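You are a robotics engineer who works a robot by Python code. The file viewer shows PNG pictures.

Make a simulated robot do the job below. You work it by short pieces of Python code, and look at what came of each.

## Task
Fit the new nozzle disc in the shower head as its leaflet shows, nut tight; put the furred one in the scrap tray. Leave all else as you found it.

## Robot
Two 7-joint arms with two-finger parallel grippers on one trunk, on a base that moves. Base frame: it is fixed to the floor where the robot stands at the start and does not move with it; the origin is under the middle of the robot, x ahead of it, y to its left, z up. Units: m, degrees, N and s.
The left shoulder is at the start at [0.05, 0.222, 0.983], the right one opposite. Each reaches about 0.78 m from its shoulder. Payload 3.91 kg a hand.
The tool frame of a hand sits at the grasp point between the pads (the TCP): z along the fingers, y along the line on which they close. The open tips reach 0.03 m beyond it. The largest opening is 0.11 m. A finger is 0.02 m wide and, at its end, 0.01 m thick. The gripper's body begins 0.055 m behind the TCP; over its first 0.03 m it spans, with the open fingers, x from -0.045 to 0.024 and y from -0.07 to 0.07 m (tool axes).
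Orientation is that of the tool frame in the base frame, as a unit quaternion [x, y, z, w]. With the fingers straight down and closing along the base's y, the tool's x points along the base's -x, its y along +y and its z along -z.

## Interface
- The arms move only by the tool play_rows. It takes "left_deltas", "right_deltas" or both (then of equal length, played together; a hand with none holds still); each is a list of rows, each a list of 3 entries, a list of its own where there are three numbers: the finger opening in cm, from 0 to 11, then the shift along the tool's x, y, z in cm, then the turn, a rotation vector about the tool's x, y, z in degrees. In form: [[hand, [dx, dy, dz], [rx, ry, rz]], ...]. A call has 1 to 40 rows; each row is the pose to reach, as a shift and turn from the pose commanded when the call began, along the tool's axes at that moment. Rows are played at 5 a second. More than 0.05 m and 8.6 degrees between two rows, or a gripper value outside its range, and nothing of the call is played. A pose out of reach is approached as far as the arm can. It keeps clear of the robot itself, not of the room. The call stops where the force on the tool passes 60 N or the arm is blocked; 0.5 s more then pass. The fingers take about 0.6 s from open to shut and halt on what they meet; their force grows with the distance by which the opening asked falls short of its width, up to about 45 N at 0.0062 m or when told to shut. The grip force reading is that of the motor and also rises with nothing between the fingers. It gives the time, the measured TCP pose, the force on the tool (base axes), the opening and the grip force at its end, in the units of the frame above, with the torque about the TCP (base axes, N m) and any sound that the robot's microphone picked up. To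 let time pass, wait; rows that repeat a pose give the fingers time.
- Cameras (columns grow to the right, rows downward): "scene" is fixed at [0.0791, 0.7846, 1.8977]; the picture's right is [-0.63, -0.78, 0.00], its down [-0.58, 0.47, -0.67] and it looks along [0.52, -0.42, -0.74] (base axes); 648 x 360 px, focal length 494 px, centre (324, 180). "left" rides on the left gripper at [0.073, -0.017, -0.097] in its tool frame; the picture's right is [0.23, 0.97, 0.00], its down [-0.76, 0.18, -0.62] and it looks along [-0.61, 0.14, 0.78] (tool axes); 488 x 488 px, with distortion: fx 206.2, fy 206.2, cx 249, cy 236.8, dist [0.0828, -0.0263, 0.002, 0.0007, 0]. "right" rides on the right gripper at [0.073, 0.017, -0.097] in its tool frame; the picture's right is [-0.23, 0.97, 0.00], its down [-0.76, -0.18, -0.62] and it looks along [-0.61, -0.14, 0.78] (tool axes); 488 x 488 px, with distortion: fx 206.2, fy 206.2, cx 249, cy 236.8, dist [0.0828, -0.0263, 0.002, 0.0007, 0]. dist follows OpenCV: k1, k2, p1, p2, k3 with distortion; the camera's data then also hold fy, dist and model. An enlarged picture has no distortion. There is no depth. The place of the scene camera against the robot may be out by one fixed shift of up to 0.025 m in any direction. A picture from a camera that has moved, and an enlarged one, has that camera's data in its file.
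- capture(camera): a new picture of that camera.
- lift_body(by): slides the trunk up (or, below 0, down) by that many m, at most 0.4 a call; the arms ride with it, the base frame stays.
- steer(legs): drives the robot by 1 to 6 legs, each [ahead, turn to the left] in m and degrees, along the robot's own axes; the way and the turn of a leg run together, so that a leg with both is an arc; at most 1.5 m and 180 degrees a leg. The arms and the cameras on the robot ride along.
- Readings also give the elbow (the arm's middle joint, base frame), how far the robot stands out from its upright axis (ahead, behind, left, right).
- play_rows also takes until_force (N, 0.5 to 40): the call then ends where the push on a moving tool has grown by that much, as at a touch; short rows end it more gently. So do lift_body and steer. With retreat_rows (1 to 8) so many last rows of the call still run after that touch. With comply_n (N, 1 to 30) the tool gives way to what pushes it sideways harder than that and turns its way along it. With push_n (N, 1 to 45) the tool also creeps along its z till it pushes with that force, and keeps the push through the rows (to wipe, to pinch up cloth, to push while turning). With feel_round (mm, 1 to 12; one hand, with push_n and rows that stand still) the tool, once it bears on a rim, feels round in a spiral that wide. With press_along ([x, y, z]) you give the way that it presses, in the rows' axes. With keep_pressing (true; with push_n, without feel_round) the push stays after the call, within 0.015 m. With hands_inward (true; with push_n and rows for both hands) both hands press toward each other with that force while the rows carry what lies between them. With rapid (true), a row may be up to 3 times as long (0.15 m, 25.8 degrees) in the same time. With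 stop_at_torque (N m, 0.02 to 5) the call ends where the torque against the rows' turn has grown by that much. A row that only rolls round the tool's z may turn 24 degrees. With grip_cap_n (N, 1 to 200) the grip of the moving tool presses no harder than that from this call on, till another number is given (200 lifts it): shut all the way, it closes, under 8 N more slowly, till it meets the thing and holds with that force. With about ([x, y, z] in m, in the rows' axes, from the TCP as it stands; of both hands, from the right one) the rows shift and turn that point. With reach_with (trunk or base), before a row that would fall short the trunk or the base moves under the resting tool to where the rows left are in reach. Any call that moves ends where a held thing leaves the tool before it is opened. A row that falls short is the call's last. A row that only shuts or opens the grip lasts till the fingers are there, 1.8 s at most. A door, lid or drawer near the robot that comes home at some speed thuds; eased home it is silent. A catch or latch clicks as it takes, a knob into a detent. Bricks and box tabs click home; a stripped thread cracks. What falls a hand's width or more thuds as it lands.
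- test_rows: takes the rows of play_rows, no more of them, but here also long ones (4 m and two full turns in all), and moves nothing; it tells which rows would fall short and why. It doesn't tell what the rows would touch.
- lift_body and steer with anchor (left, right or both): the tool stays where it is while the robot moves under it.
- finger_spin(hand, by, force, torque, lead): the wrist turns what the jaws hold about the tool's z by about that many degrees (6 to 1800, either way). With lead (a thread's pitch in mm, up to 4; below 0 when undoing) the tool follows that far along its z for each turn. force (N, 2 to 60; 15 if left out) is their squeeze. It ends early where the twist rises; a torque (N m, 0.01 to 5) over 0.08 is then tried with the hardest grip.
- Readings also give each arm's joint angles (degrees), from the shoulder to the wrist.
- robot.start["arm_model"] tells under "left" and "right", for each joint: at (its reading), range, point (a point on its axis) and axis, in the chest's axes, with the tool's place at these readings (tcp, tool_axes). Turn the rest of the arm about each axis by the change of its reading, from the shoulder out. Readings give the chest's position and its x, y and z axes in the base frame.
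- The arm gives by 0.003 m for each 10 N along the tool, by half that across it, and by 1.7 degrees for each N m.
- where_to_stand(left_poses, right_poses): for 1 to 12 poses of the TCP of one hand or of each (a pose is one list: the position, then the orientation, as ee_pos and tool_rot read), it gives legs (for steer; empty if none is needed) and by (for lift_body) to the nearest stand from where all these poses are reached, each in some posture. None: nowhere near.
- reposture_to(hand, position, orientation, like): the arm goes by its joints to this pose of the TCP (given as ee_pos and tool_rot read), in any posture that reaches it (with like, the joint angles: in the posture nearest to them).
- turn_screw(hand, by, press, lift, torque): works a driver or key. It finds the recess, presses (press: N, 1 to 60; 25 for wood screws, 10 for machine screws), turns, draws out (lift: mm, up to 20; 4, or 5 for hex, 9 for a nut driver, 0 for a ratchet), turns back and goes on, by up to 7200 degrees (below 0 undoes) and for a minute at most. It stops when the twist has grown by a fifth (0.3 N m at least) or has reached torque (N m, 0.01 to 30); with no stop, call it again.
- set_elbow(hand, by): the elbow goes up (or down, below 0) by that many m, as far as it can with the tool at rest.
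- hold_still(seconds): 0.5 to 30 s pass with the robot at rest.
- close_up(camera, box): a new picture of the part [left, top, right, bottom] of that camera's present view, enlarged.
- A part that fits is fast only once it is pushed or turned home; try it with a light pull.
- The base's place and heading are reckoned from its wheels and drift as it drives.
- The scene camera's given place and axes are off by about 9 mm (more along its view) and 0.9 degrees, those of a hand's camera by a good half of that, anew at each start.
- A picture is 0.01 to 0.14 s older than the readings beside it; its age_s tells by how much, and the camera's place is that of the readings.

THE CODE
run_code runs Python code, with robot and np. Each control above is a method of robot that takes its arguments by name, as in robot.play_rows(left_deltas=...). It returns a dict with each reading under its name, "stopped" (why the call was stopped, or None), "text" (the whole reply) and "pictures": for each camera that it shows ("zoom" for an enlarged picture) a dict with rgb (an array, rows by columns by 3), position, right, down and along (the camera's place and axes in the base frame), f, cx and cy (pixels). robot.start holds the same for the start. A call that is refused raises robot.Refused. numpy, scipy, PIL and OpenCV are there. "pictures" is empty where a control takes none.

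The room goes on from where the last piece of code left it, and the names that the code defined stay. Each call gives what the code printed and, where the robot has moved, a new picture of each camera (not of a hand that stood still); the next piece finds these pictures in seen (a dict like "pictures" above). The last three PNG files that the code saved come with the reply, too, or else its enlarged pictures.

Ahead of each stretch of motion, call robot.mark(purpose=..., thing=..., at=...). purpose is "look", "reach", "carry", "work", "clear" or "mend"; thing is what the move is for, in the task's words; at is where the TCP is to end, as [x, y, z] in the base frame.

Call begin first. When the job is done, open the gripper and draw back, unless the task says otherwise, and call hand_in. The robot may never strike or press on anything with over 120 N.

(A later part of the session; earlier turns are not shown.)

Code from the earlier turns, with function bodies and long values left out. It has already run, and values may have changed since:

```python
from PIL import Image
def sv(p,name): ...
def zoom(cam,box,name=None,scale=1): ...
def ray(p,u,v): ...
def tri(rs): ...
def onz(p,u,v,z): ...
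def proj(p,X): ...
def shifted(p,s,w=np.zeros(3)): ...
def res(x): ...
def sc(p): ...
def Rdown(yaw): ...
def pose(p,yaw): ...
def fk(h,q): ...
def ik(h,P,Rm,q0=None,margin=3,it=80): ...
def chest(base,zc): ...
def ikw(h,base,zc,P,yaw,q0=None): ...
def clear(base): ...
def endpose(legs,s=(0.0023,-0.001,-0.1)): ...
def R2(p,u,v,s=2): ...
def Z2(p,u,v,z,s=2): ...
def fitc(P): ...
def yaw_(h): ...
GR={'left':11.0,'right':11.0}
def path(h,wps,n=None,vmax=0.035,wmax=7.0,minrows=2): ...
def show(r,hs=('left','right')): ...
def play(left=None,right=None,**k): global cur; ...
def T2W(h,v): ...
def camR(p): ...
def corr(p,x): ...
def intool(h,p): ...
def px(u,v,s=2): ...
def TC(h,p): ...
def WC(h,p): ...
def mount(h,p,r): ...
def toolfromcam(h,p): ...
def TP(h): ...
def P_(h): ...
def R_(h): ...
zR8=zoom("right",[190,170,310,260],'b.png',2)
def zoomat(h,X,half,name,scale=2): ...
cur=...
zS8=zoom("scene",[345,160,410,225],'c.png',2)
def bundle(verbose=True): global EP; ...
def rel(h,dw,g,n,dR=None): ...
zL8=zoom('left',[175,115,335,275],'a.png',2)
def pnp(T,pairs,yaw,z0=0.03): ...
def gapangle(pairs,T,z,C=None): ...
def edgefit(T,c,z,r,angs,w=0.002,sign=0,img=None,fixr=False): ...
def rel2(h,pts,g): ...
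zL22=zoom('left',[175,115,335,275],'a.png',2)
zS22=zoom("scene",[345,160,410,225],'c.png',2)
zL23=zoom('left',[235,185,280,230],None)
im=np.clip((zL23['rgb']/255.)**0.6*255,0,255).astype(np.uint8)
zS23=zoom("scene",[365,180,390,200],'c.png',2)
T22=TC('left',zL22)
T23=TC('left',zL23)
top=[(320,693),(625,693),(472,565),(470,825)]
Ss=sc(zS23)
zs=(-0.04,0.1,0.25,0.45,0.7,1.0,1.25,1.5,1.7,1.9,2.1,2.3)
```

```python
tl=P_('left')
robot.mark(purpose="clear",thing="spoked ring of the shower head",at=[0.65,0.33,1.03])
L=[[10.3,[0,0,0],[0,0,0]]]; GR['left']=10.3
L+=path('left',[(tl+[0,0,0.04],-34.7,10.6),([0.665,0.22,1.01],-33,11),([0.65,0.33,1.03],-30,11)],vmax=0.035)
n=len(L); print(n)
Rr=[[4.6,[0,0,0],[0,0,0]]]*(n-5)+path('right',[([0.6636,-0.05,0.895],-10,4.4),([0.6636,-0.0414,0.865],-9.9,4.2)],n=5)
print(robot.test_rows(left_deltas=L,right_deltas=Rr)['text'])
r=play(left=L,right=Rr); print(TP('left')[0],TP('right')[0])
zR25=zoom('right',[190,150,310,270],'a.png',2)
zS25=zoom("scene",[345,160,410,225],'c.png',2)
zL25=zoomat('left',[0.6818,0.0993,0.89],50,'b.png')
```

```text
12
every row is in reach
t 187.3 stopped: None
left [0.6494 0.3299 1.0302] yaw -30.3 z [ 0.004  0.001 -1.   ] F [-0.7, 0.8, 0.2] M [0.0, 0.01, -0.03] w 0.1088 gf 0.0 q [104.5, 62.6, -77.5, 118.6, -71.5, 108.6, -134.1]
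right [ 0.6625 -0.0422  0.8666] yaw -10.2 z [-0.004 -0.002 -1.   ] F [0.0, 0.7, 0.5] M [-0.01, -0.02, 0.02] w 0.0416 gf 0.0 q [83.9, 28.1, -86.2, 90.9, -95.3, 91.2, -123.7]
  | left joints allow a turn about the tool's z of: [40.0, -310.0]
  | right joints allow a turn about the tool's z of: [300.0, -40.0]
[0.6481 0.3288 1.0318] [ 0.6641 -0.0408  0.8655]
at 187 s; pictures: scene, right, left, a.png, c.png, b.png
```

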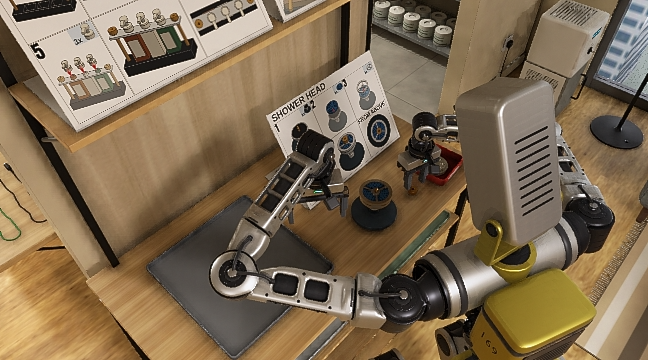

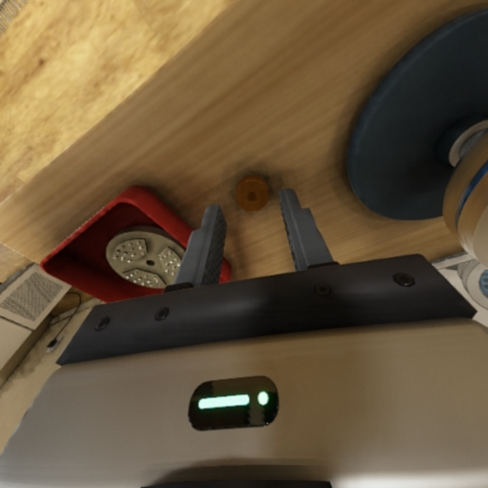

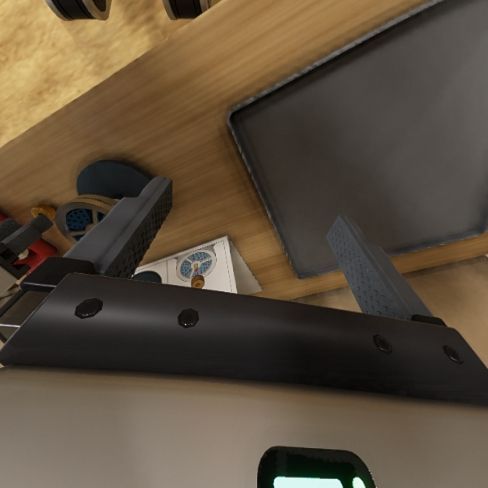

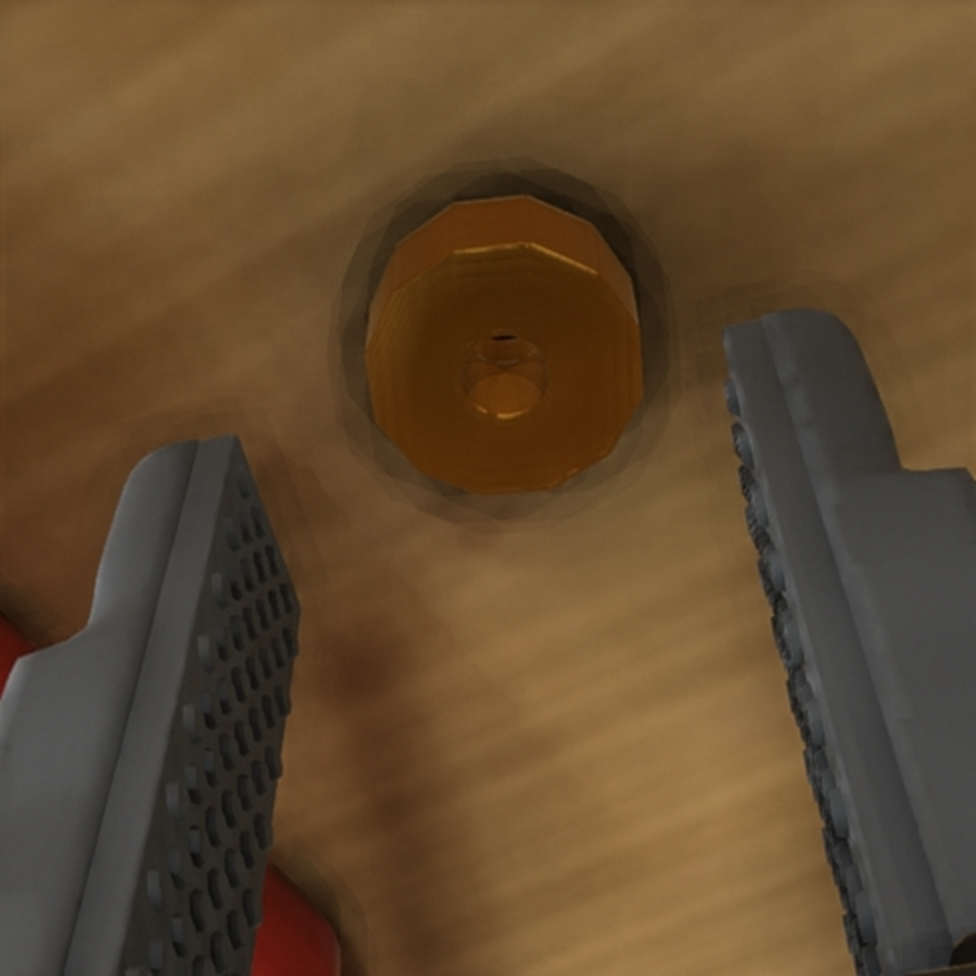

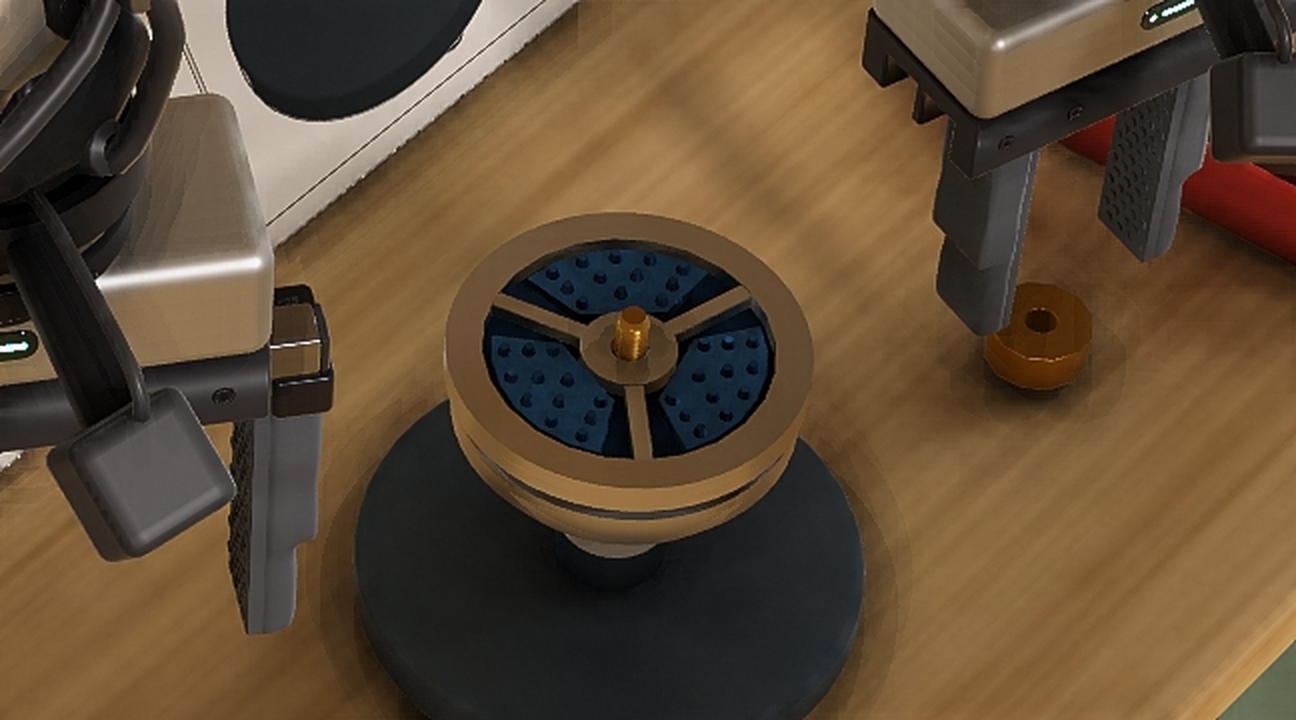

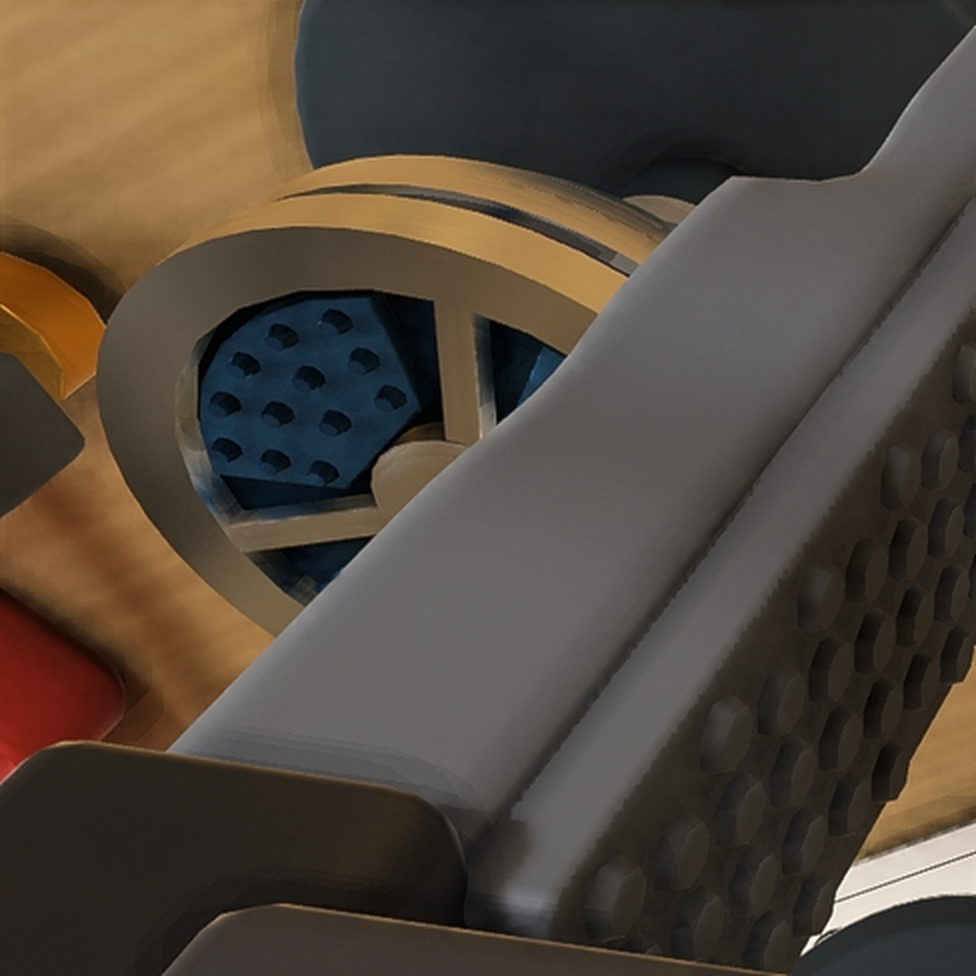

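```python
T25=TC('right',zR25)
nc=[(455,252),(525,245),(596,272),(638,325),(643,395),(610,452),(548,488),(478,493),(415,470),(375,420),(364,352),(395,293)]
zs=np.linspace(0.044,0.058,15); rs=[fitc([Z2(T25,*p,z) for p in nc])[1] for z in zs]; print(np.round(rs,4))
z0=0.8655-0.8145
for z in (0.049,z0,0.053): print(z,fitc([Z2(T25,*p,z) for p in nc]))
T8r=TC('right',zR8); print('held before',Z2(T8r,502,497,0.021))
c=fitc([Z2(T25,*p,z0) for p in nc])[0]
dw=R_('right').apply([c[0],c[1],z0-0.0205]); print(dw)
Rr=rel('right',dw,3.6,4); Rr+=[[2.2,Rr[-1][1],[0,0,0]]]*2
robot.mark(purpose="reach",thing="nut of the shower head",at=[0.6636,-0.0414,0.835])
r=play(right=Rr,grip_cap_n=22); print(TP('right')[0])
zR26=zoom('right',[190,170,310,260],'b.png',2)
if 0.023<cur['right_grip_width']<0.029:
    tr=P_('right')
    Rr=path('right',[(tr+[0,0,0.05],-10,2.2),([0.668,0.0,0.955],-16,2.2),([0.681,0.088,0.964],-24,2.2),([0.682,0.0993,0.952],-25,2.2)],vmax=0.03)
    robot.mark(purpose="carry",thing="nut of the shower head",at=[0.682,0.0993,0.952])
    r=play(right=Rr); print(TP('right')[0],R_('right').as_matrix()[:,2])
    zR27=zoom('right',[180,120,320,260],'a.png',2)
    zS27=zoom("scene",[345,160,410,225],'c.png',2)
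```

```text
[0.0133 0.0134 0.0135 0.0136 0.0137 0.0138 0.0138 0.0139 0.014  0.0141 0.0142 0.0143 0.0144 0.0145 0.0146]
0.049 (array([-0.0001,  0.0007]), np.float64(0.013751314051398431), np.float64(0.00013749422102683344))
0.051000000000000045 (array([-0.0011,  0.0005]), np.float64(0.013934188182887558), np.float64(0.0001393227107377847))
0.053 (array([-0.0021,  0.0003]), np.float64(0.014117062314376688), np.float64(0.00014115120044873422))
held before [-0.0006 -0.      0.021 ]
[ 0.0011  0.0003 -0.0305]
t 189.4 stopped: None
right [ 0.6654 -0.0413  0.837 ] yaw -10.1 z [-0.004  0.    -1.   ] F [-0.4, 0.9, 0.1] M [0.0, 0.01, 0.03] w 0.0252 gf 21.4 q [81.1, 27.7, -87.7, 89.7, -97.7, 88.3, -124.3]
  | right joints allow a turn about the tool's z of: [300.0, -40.0]
[ 0.6654 -0.0413  0.8364]
t 191.9 stopped: None
right [0.6802 0.0993 0.9531] yaw -25.0 z [ 0.     0.002 -1.   ] F [0.0, 0.2, 0.0] M [0.01, -0.03, -0.01] w 0.0251 gf 21.1 q [93.1, 4.7, -82.1, 78.0, -88.6, 98.4, -97.7]
  | right joints allow a turn about the tool's z of: [270.0, -70.0]
[0.6815 0.0991 0.9532] [ 0.0004  0.0028 -1.    ]
at 192 s; pictures: scene, right, b.png, a.png, c.png
```

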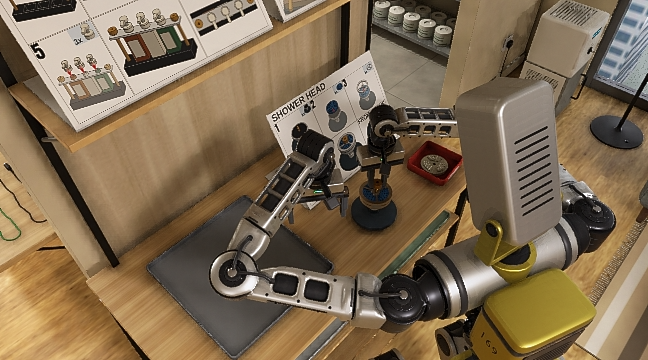

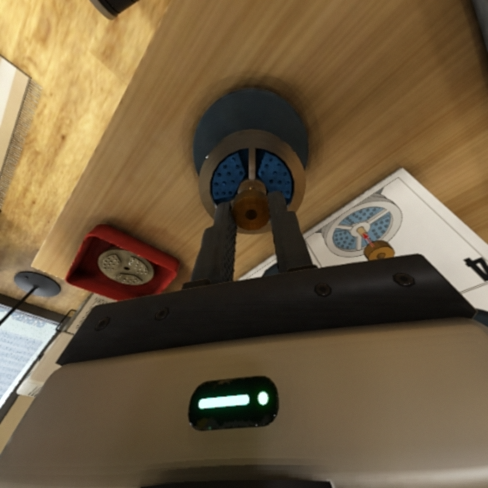

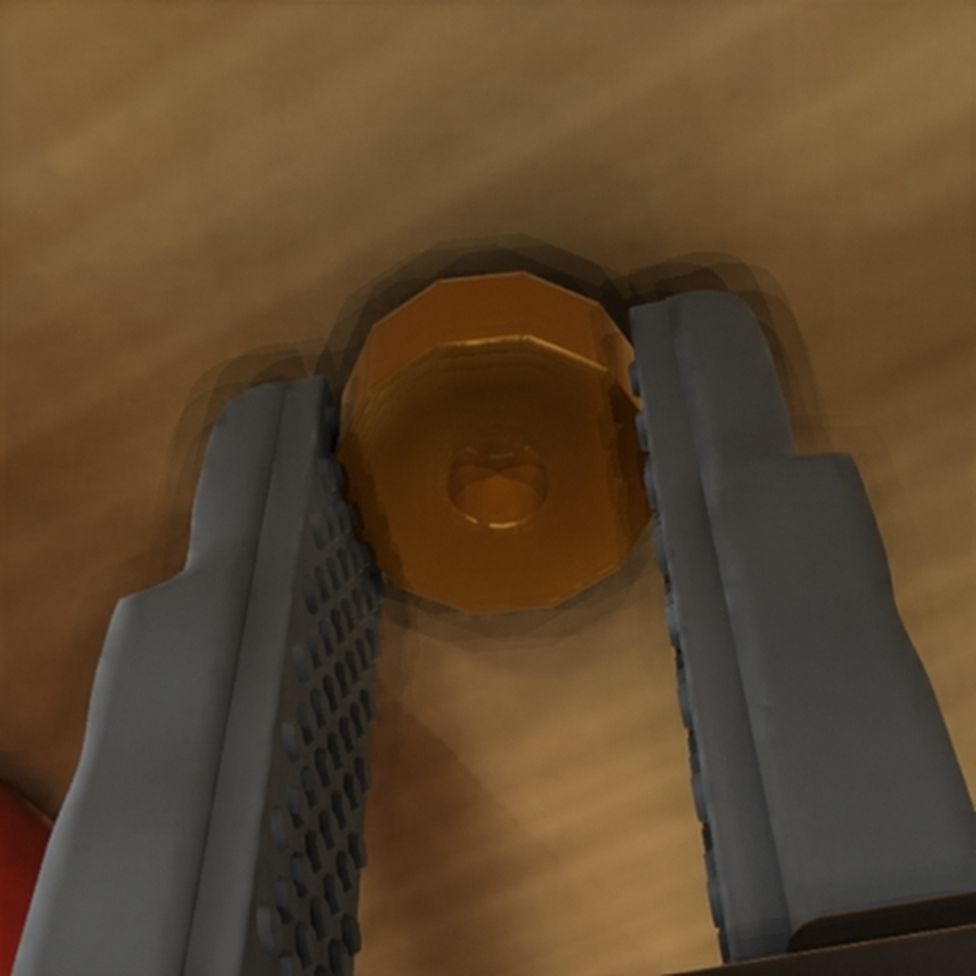

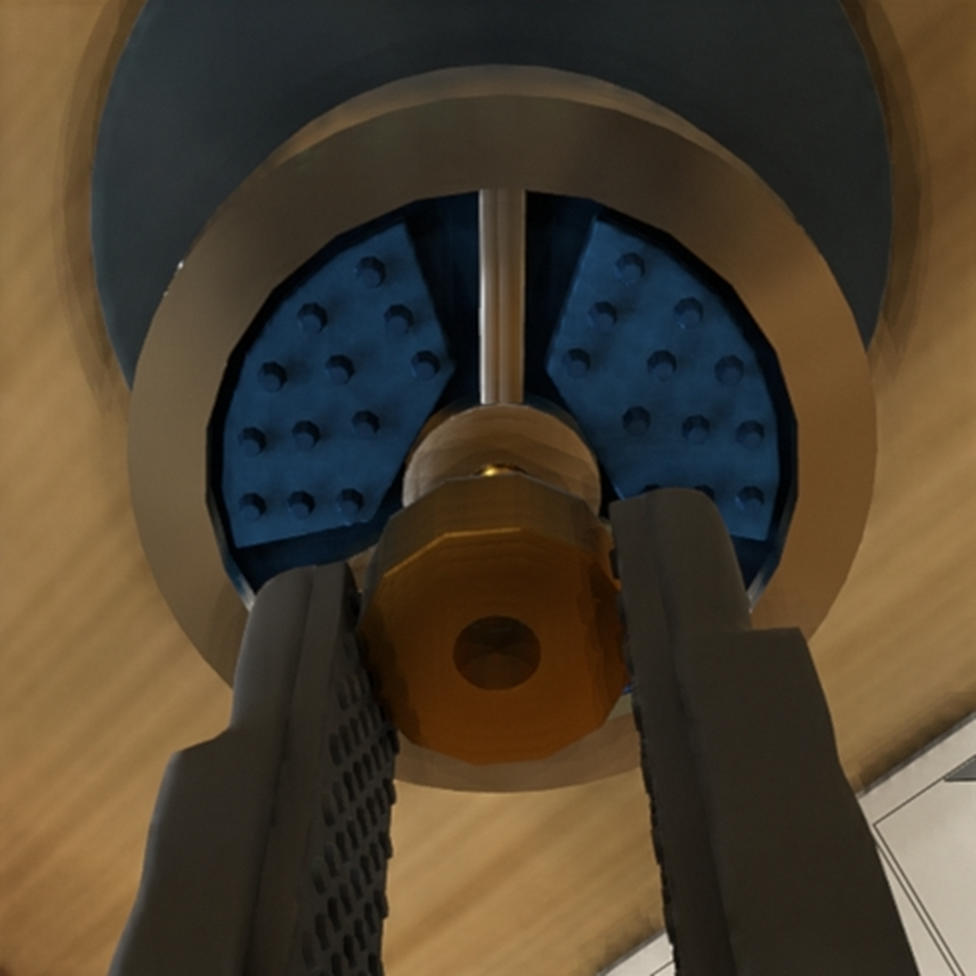

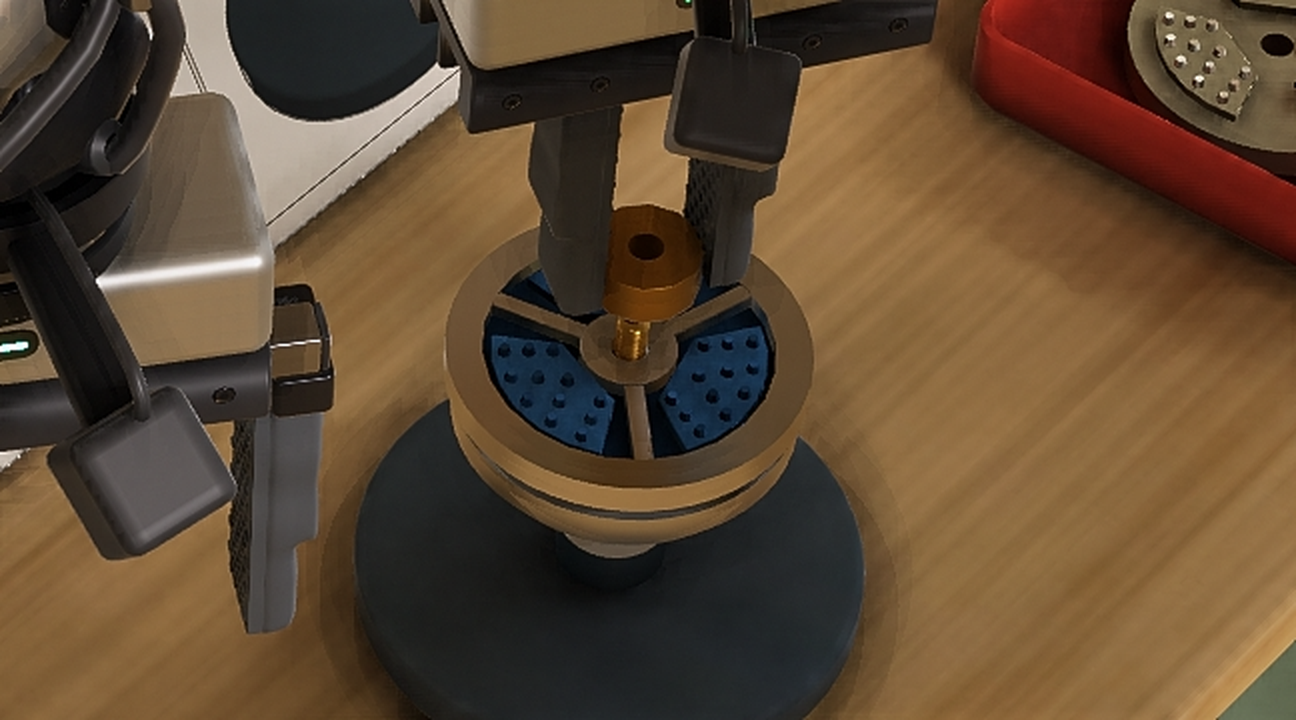

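```python
T27=TC('right',zR27)
rim27=[(128,460),(877,460),(500,94),(495,792),(200,690-30),(810,632),(250,190),(750,190)]
for z in (0.058,0.060,0.062):
    o=edgefit(T27,[0,0],z,0.045,np.r_[np.linspace(-75,-35,15),np.linspace(60,100,15),np.linspace(170,195,8)],0.003,0); print(z,o)
    o=edgefit(T27,o[0],z,0.0353,np.r_[np.linspace(-85,5,25),np.linspace(25,85,20)],0.002,1); print('   inner',o)
    print('   hub',fitc([Z2(T27,*p,z) for p in [(402,490),(600,490),(440,425),(565,425),(412,455),(590,455)]]))
nc=[(445,535),(520,529),(590,560),(363,635),(378,690),(420,742),(480,765),(545,758),(600,727),(628,670)]
for z in (0.020,0.021,0.022): print('nut',z,fitc([Z2(T27,*p,z) for p in nc]),Z2(T27,497,652,z))
Ss=sc(zS27)
print('scene axis',Z2(Ss,634,302,0.9089),Z2(Ss,633,315,0.9044),'nut',Z2(Ss,646,246,0.9317),Z2(Ss,646,246,0.9307))
```

```text
0.058 (array([-0.0007,  0.0006]), np.float64(0.04429019323589978), np.float64(0.0008986803532793032))
   inner (array([-0.0008,  0.0006]), np.float64(0.0351682256674365), np.float64(9.868132280026267e-05))
   hub (array([-0.0009,  0.0005]), np.float64(0.011854140153150006), np.float64(4.1786304901920175e-05))
0.06 (array([-0.0017,  0.0004]), np.float64(0.044842310606893566), np.float64(0.0006353932399764646))
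   inner (array([-0.0017,  0.0004]), np.float64(0.03560194075696265), np.float64(0.00010358790102076163))
   hub (array([-0.0019,  0.0003]), np.float64(0.012002883034302025), np.float64(4.231062934076766e-05))
0.062 (array([-0.0026,  0.0002]), np.float64(0.0453883830472787), np.float64(0.0005517086807894904))
   inner (array([-0.0027,  0.0002]), np.float64(0.036042264248958955), np.float64(9.933811176426679e-05))
   hub (array([-0.0028,  0.0001]), np.float64(0.012151625915454045), np.float64(4.283495377961892e-05))
nut 0.02 (array([0.0015, 0.0003]), np.float64(0.013408405684630613), np.float64(0.00032022299001367884)) [0.0016 0.0001 0.02  ]
nut 0.021 (array([0.0008, 0.0002]), np.float64(0.01351886200272533), np.float64(0.00032286093618551676)) [0.001 0.    0.021]
nut 0.022 (array([0.0002, 0.0001]), np.float64(0.013629318320820049), np.float64(0.0003254988823573539)) [ 0.0004 -0.0001  0.022 ]
scene axis [0.6788 0.103  0.9089] [0.6785 0.1031 0.9044] nut [0.6763 0.1037 0.9317] [0.6769 0.1031 0.9307]
at 192 s; pictures: none, as the robot has not moved
```

```python
pts=[[0.0021,-0.0005,-z] for z in (0.003,0.007,0.010,0.012,0.014,0.016,0.018,0.020,0.022)]
robot.mark(purpose="carry",thing="nut of the shower head",at=[0.683,0.0988,0.9355])
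r=play(right=rel2('right',pts,2.2),until_force=5)
print(TP('right')[0])
zR28=zoom('right',[190,170,310,260],'a.png',2)
zS28=zoom("scene",[345,160,410,225],'c.png',2)
```

```text
t 194.0 stopped: stopped in row 8 (right hand): the force on the tool changed by as much as was asked; the commanded pose now lies on the row's line, as far along as the tool got
right [0.6818 0.0987 0.9354] yaw -25.1 z [ 0.003  0.005 -1.   ] F [2.1, 3.1, 0.4] M [0.05, -0.03, 0.01] w 0.0251 gf 21.5 q [91.4, 5.0, -83.2, 78.4, -89.9, 96.7, -98.0]
  | right joints allow a turn about the tool's z of: [270.0, -70.0]
  | stopped in row 8 (right hand): the force on the tool changed by as much as was asked; the commanded pose now lies on the row's line, as far along as the tool got
[0.6821 0.0983 0.9353]
at 194 s; pictures: scene, right, a.png, c.png
```

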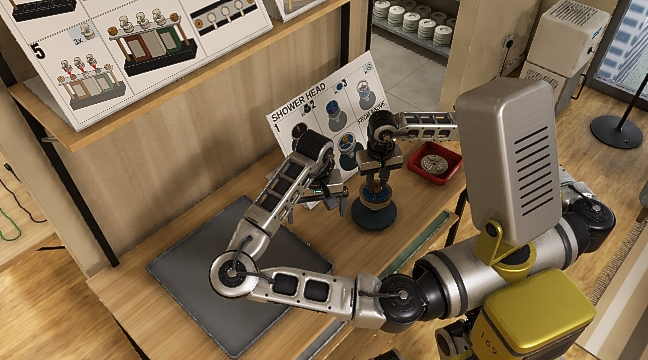

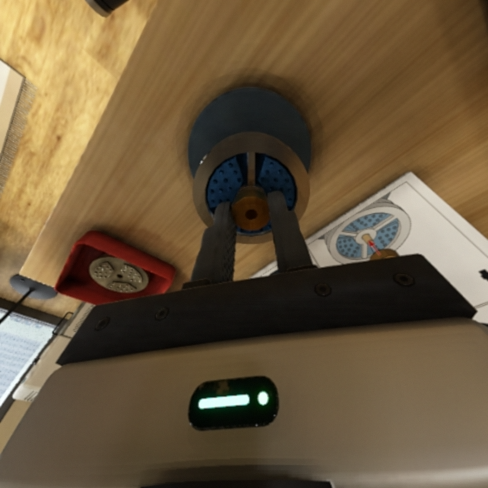

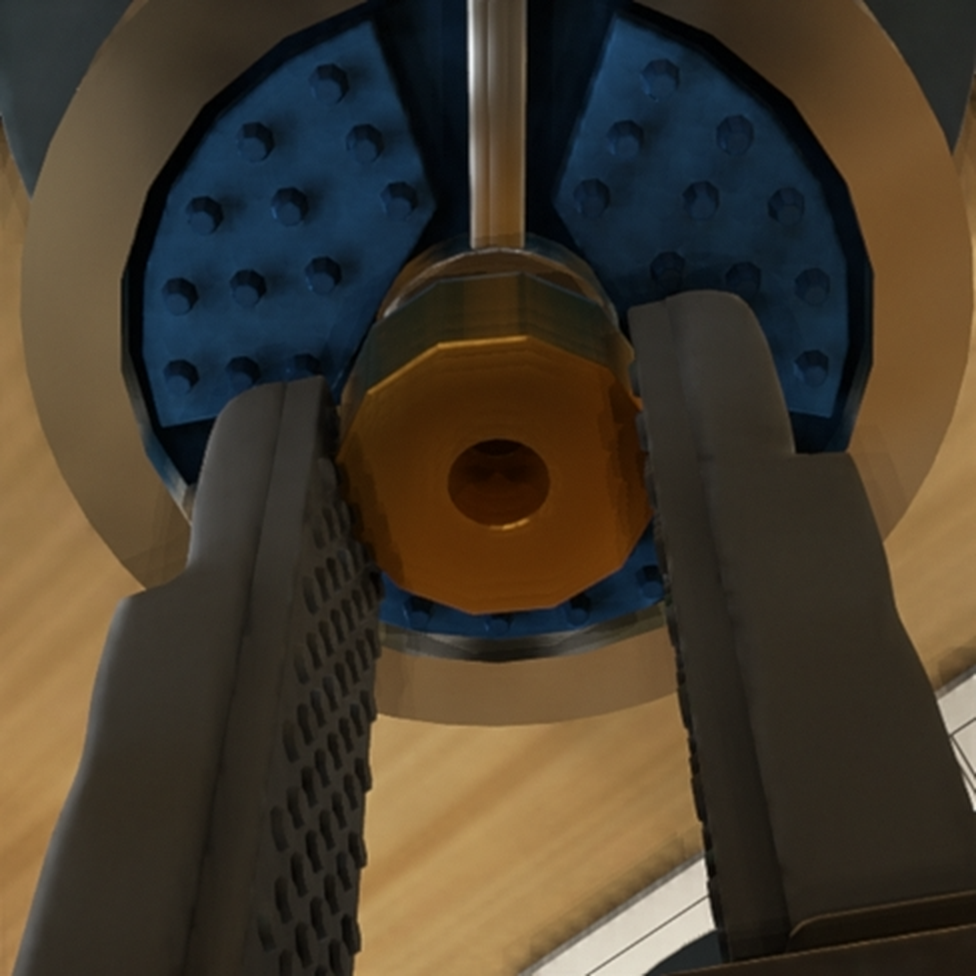

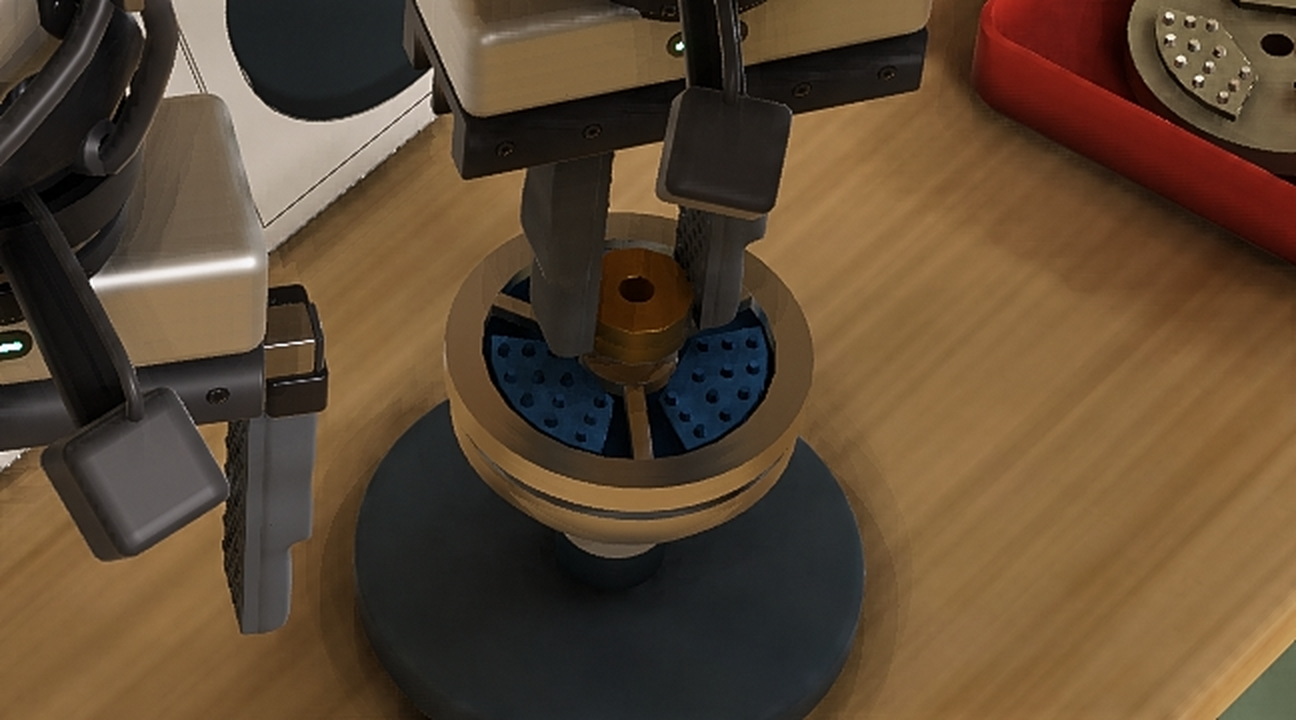

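```python
robot.mark(purpose="work",thing="nut of the shower head",at=[0.682,0.099,0.9315])
r=robot.finger_spin(hand='right',by=1080,force=18,lead=1.25); cur=r; show(r,['right'])
print(TP('right')[0],R_('right').as_matrix()[:,2])
zR29=zoom('right',[190,170,310,260],'a.png',2)
zS29=zoom("scene",[345,160,410,225],'c.png',2)
```

```text
t 251.9 stopped: None
right [0.6818 0.0999 0.9322] yaw 154.1 z [ 0.008  0.    -1.   ] F [-0.3, 0.1, 0.4] M [-0.03, -0.02, 0.01] w 0.0394 gf 0.1 q [93.5, 5.2, -86.6, 78.8, -87.7, 94.0, 83.1]
  | fingers rolled: 1080.0
  | strokes: 7
[0.6822 0.0987 0.9314] [ 0.0073  0.0027 -1.    ]
at 252 s; pictures: scene, right, a.png, c.png
```

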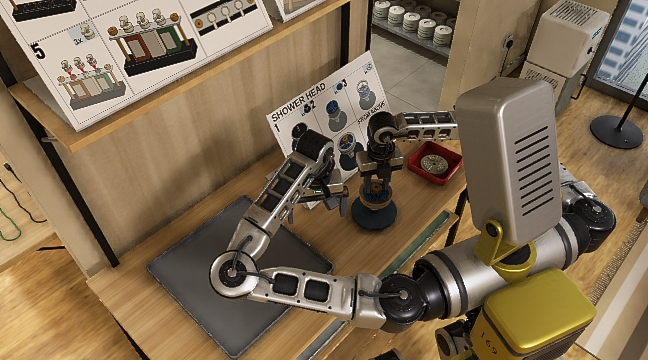

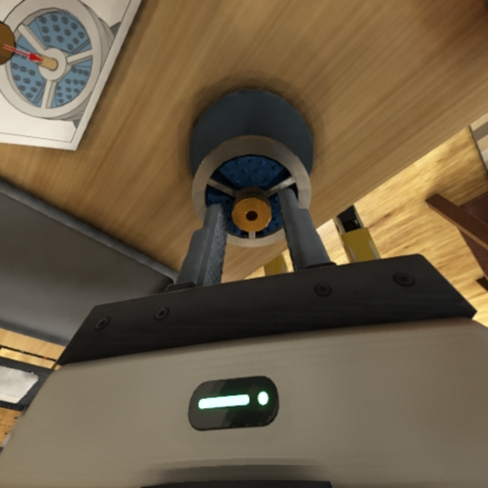

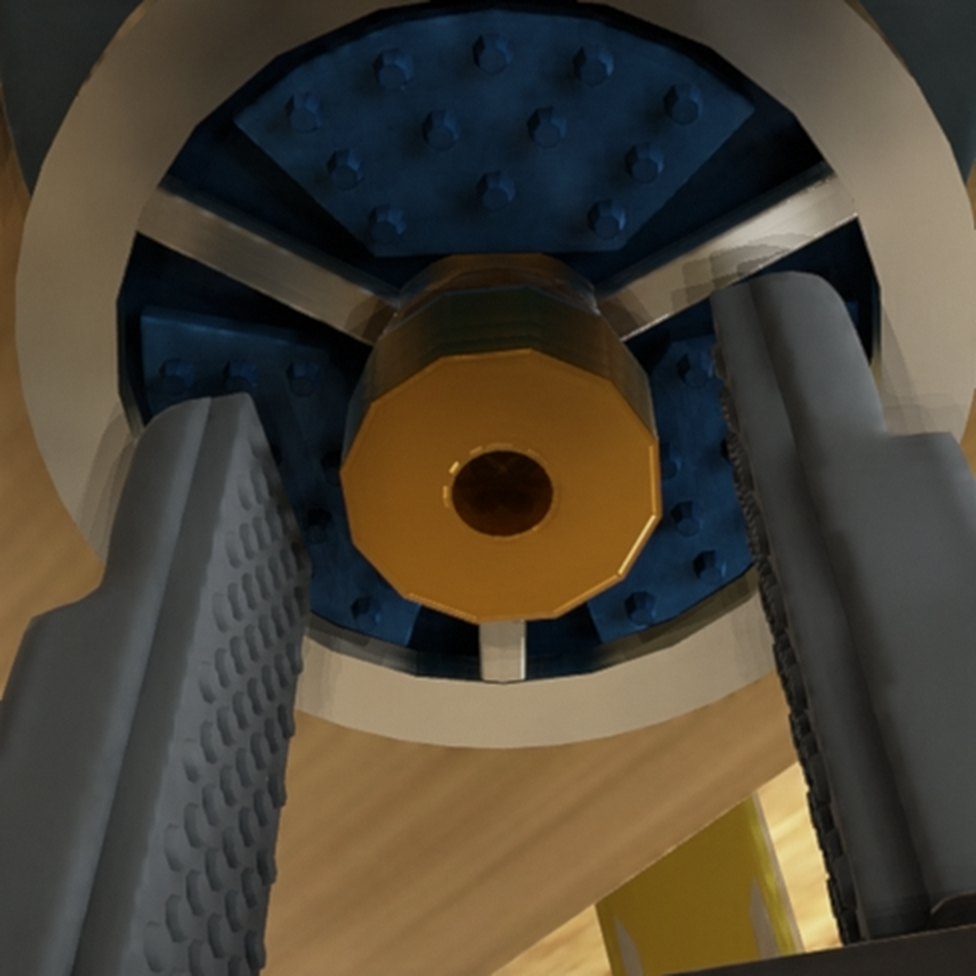

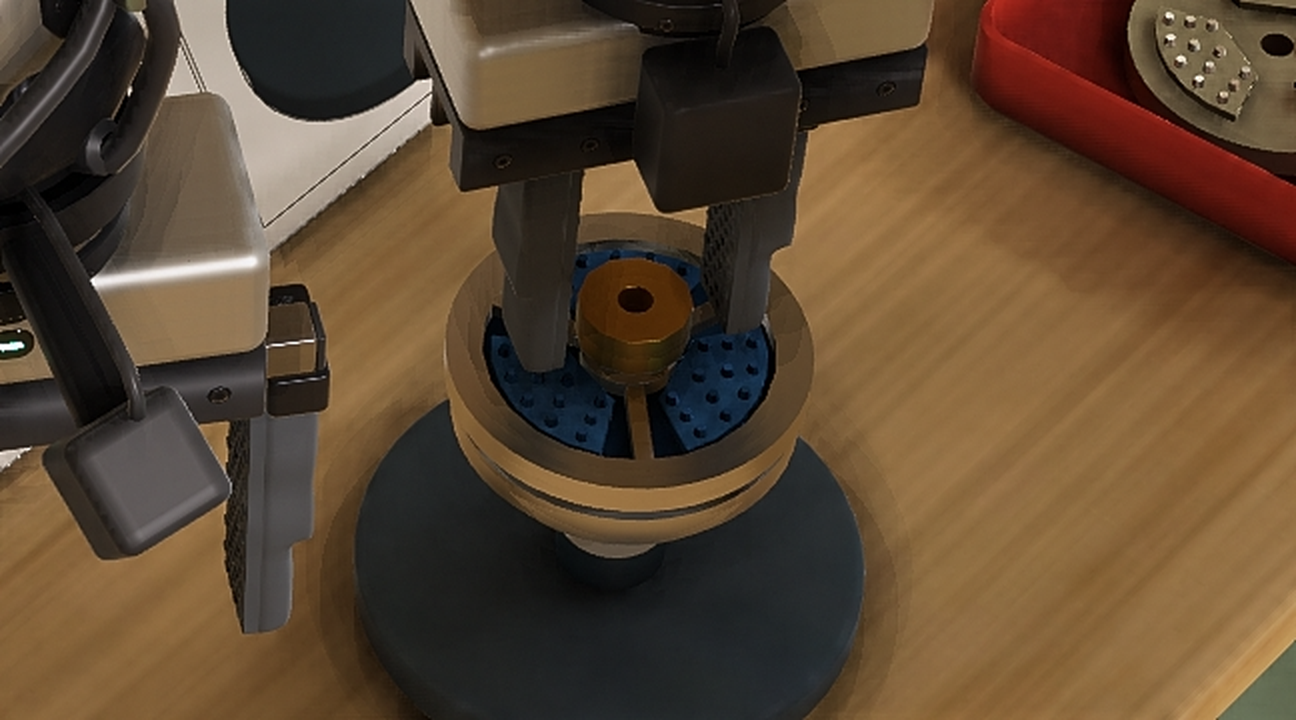

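```python
robot.mark(purpose="work",thing="nut of the shower head",at=[0.682,0.099,0.930])
r=robot.finger_spin(hand='right',by=420,force=18,lead=1.25); cur=r; show(r,['right'])
print(TP('right')[0],R_('right').as_matrix()[:,2])
zR30=zoom('right',[190,170,310,260],'a.png',2)
zS30=zoom("scene",[345,160,410,225],'c.png',2)
```

```text
t 299.3 stopped: None
right [0.6814 0.1    0.9315] yaw -86.6 z [ 0.008  0.003 -1.   ] F [0.3, -0.2, -0.6] M [-0.05, -0.03, 0.02] w 0.0405 gf 0.0 q [92.7, 5.3, -86.0, 79.0, -88.3, 94.3, -36.0]
  | fingers rolled: 420.0
  | strokes: 6
[0.6822 0.0982 0.9287] [ 0.0065  0.0034 -1.    ]
at 299 s; pictures: scene, right, a.png, c.png
```

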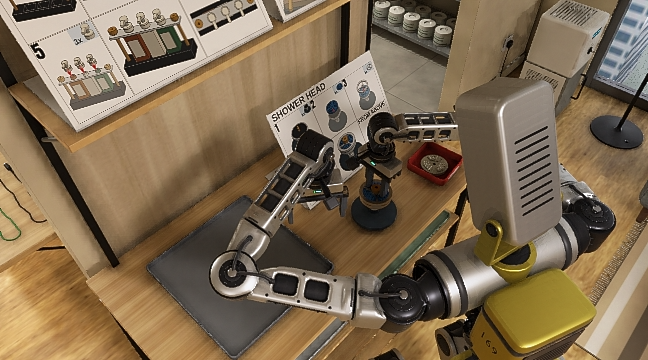

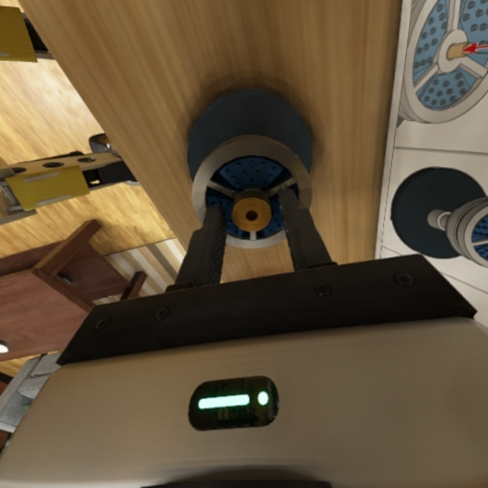

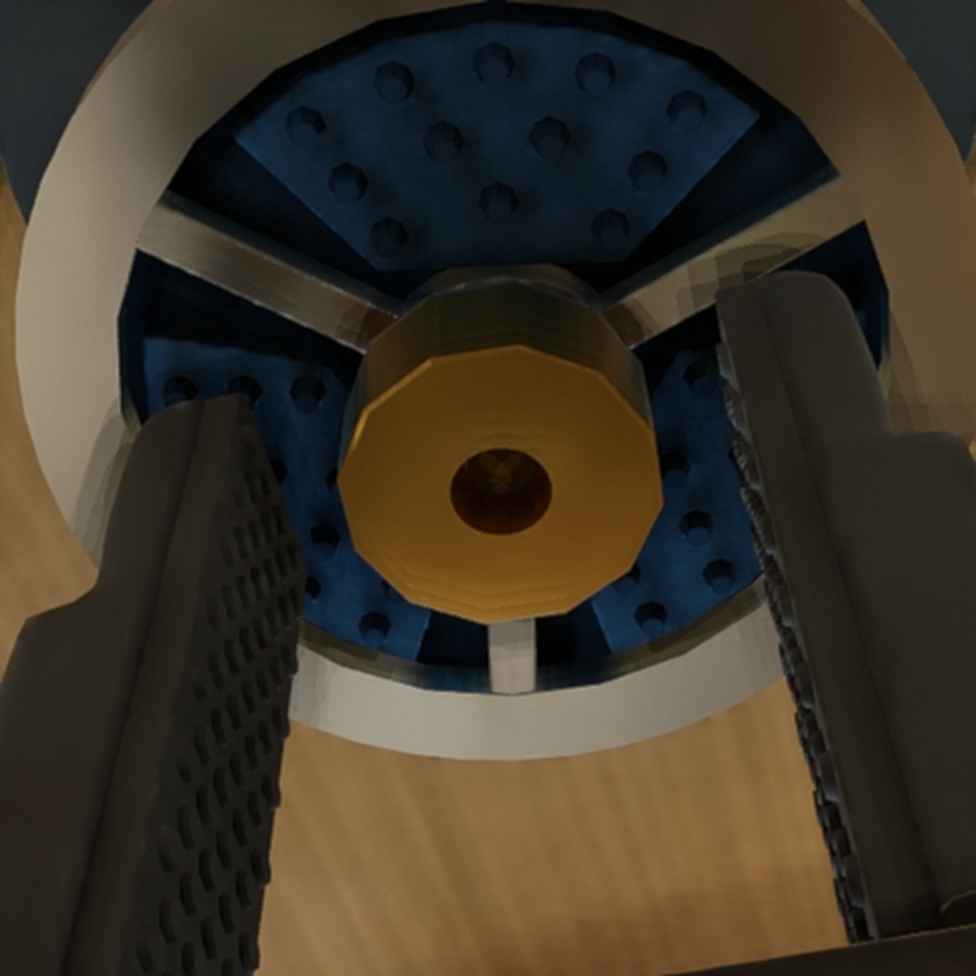

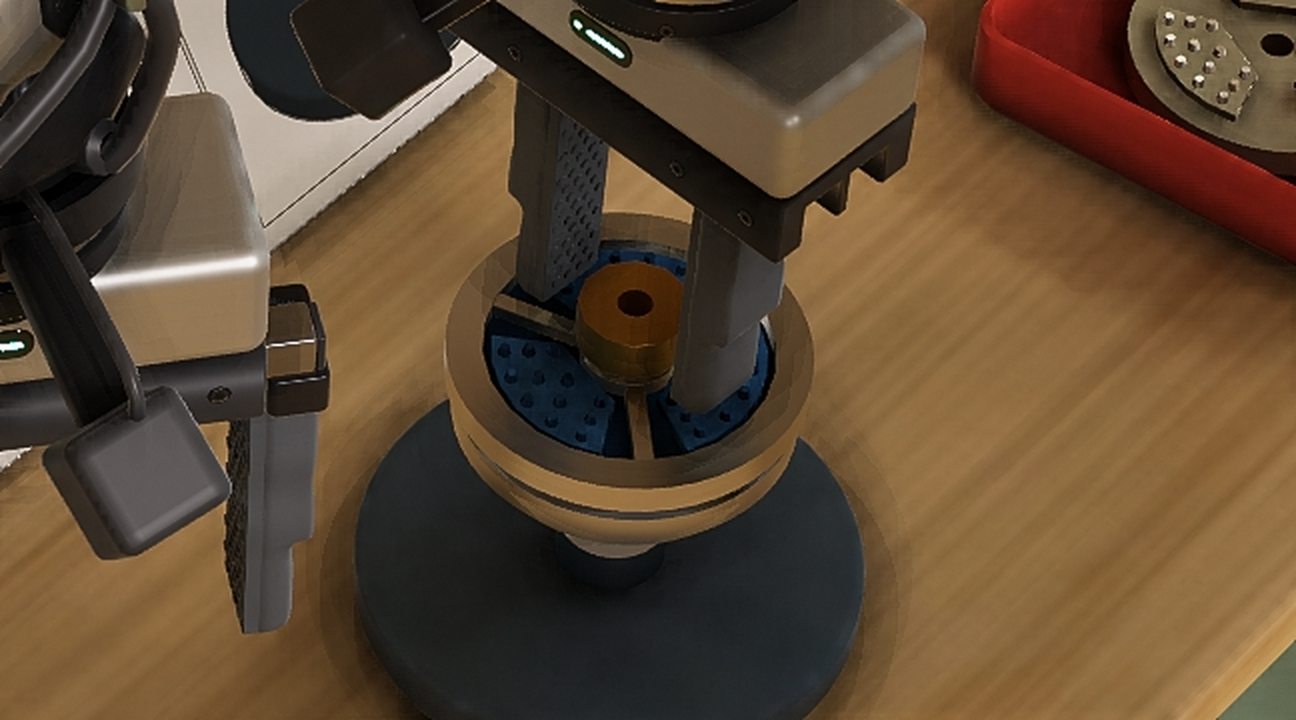

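```python
robot.mark(purpose="work",thing="nut of the shower head",at=[0.682,0.099,0.930])
r=play(right=[[0,[0,0,0],[0,0,0]]]*3,grip_cap_n=45)
zR31=zoom('right',[190,170,310,260],'b.png',2)
rows=[[0,[0,0,0.125*a/360],[0,0,float(a)]] for a in np.arange(1.5,24.1,1.5)]
r=play(right=rows,stop_at_torque=0.3)
zR32=zoom('right',[190,170,310,260],'a.png',2)
zS32=zoom("scene",[345,160,410,225],'c.png',2)
```

```text
t 300.3 stopped: None
right [0.6814 0.1    0.9315] yaw -86.6 z [ 0.008  0.003 -1.   ] F [-0.3, 0.4, -0.2] M [0.02, 0.01, -0.01] w 0.0263 gf 44.9 q [92.7, 5.3, -86.0, 79.0, -88.3, 94.3, -36.0]
  | right joints allow a turn about the tool's z of: [210.0, -130.0]
t 302.6 stopped: stopped in row 10 (right hand): the torque grew by the amount asked; the commanded pose is now the measured one
right [0.6814 0.0998 0.9316] yaw -98.2 z [ 0.006  0.002 -1.   ] F [-0.2, -0.2, -0.1] M [0.09, 0.23, -0.12] w 0.0251 gf 44.6 q [92.8, 5.3, -86.1, 78.9, -88.2, 94.3, -24.6]
  | right joints allow a turn about the tool's z of: [200.0, -140.0]
  | stopped in row 10 (right hand): the torque grew by the amount asked; the commanded pose is now the measured one
at 303 s; pictures: scene, right, b.png, a.png, c.png
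```

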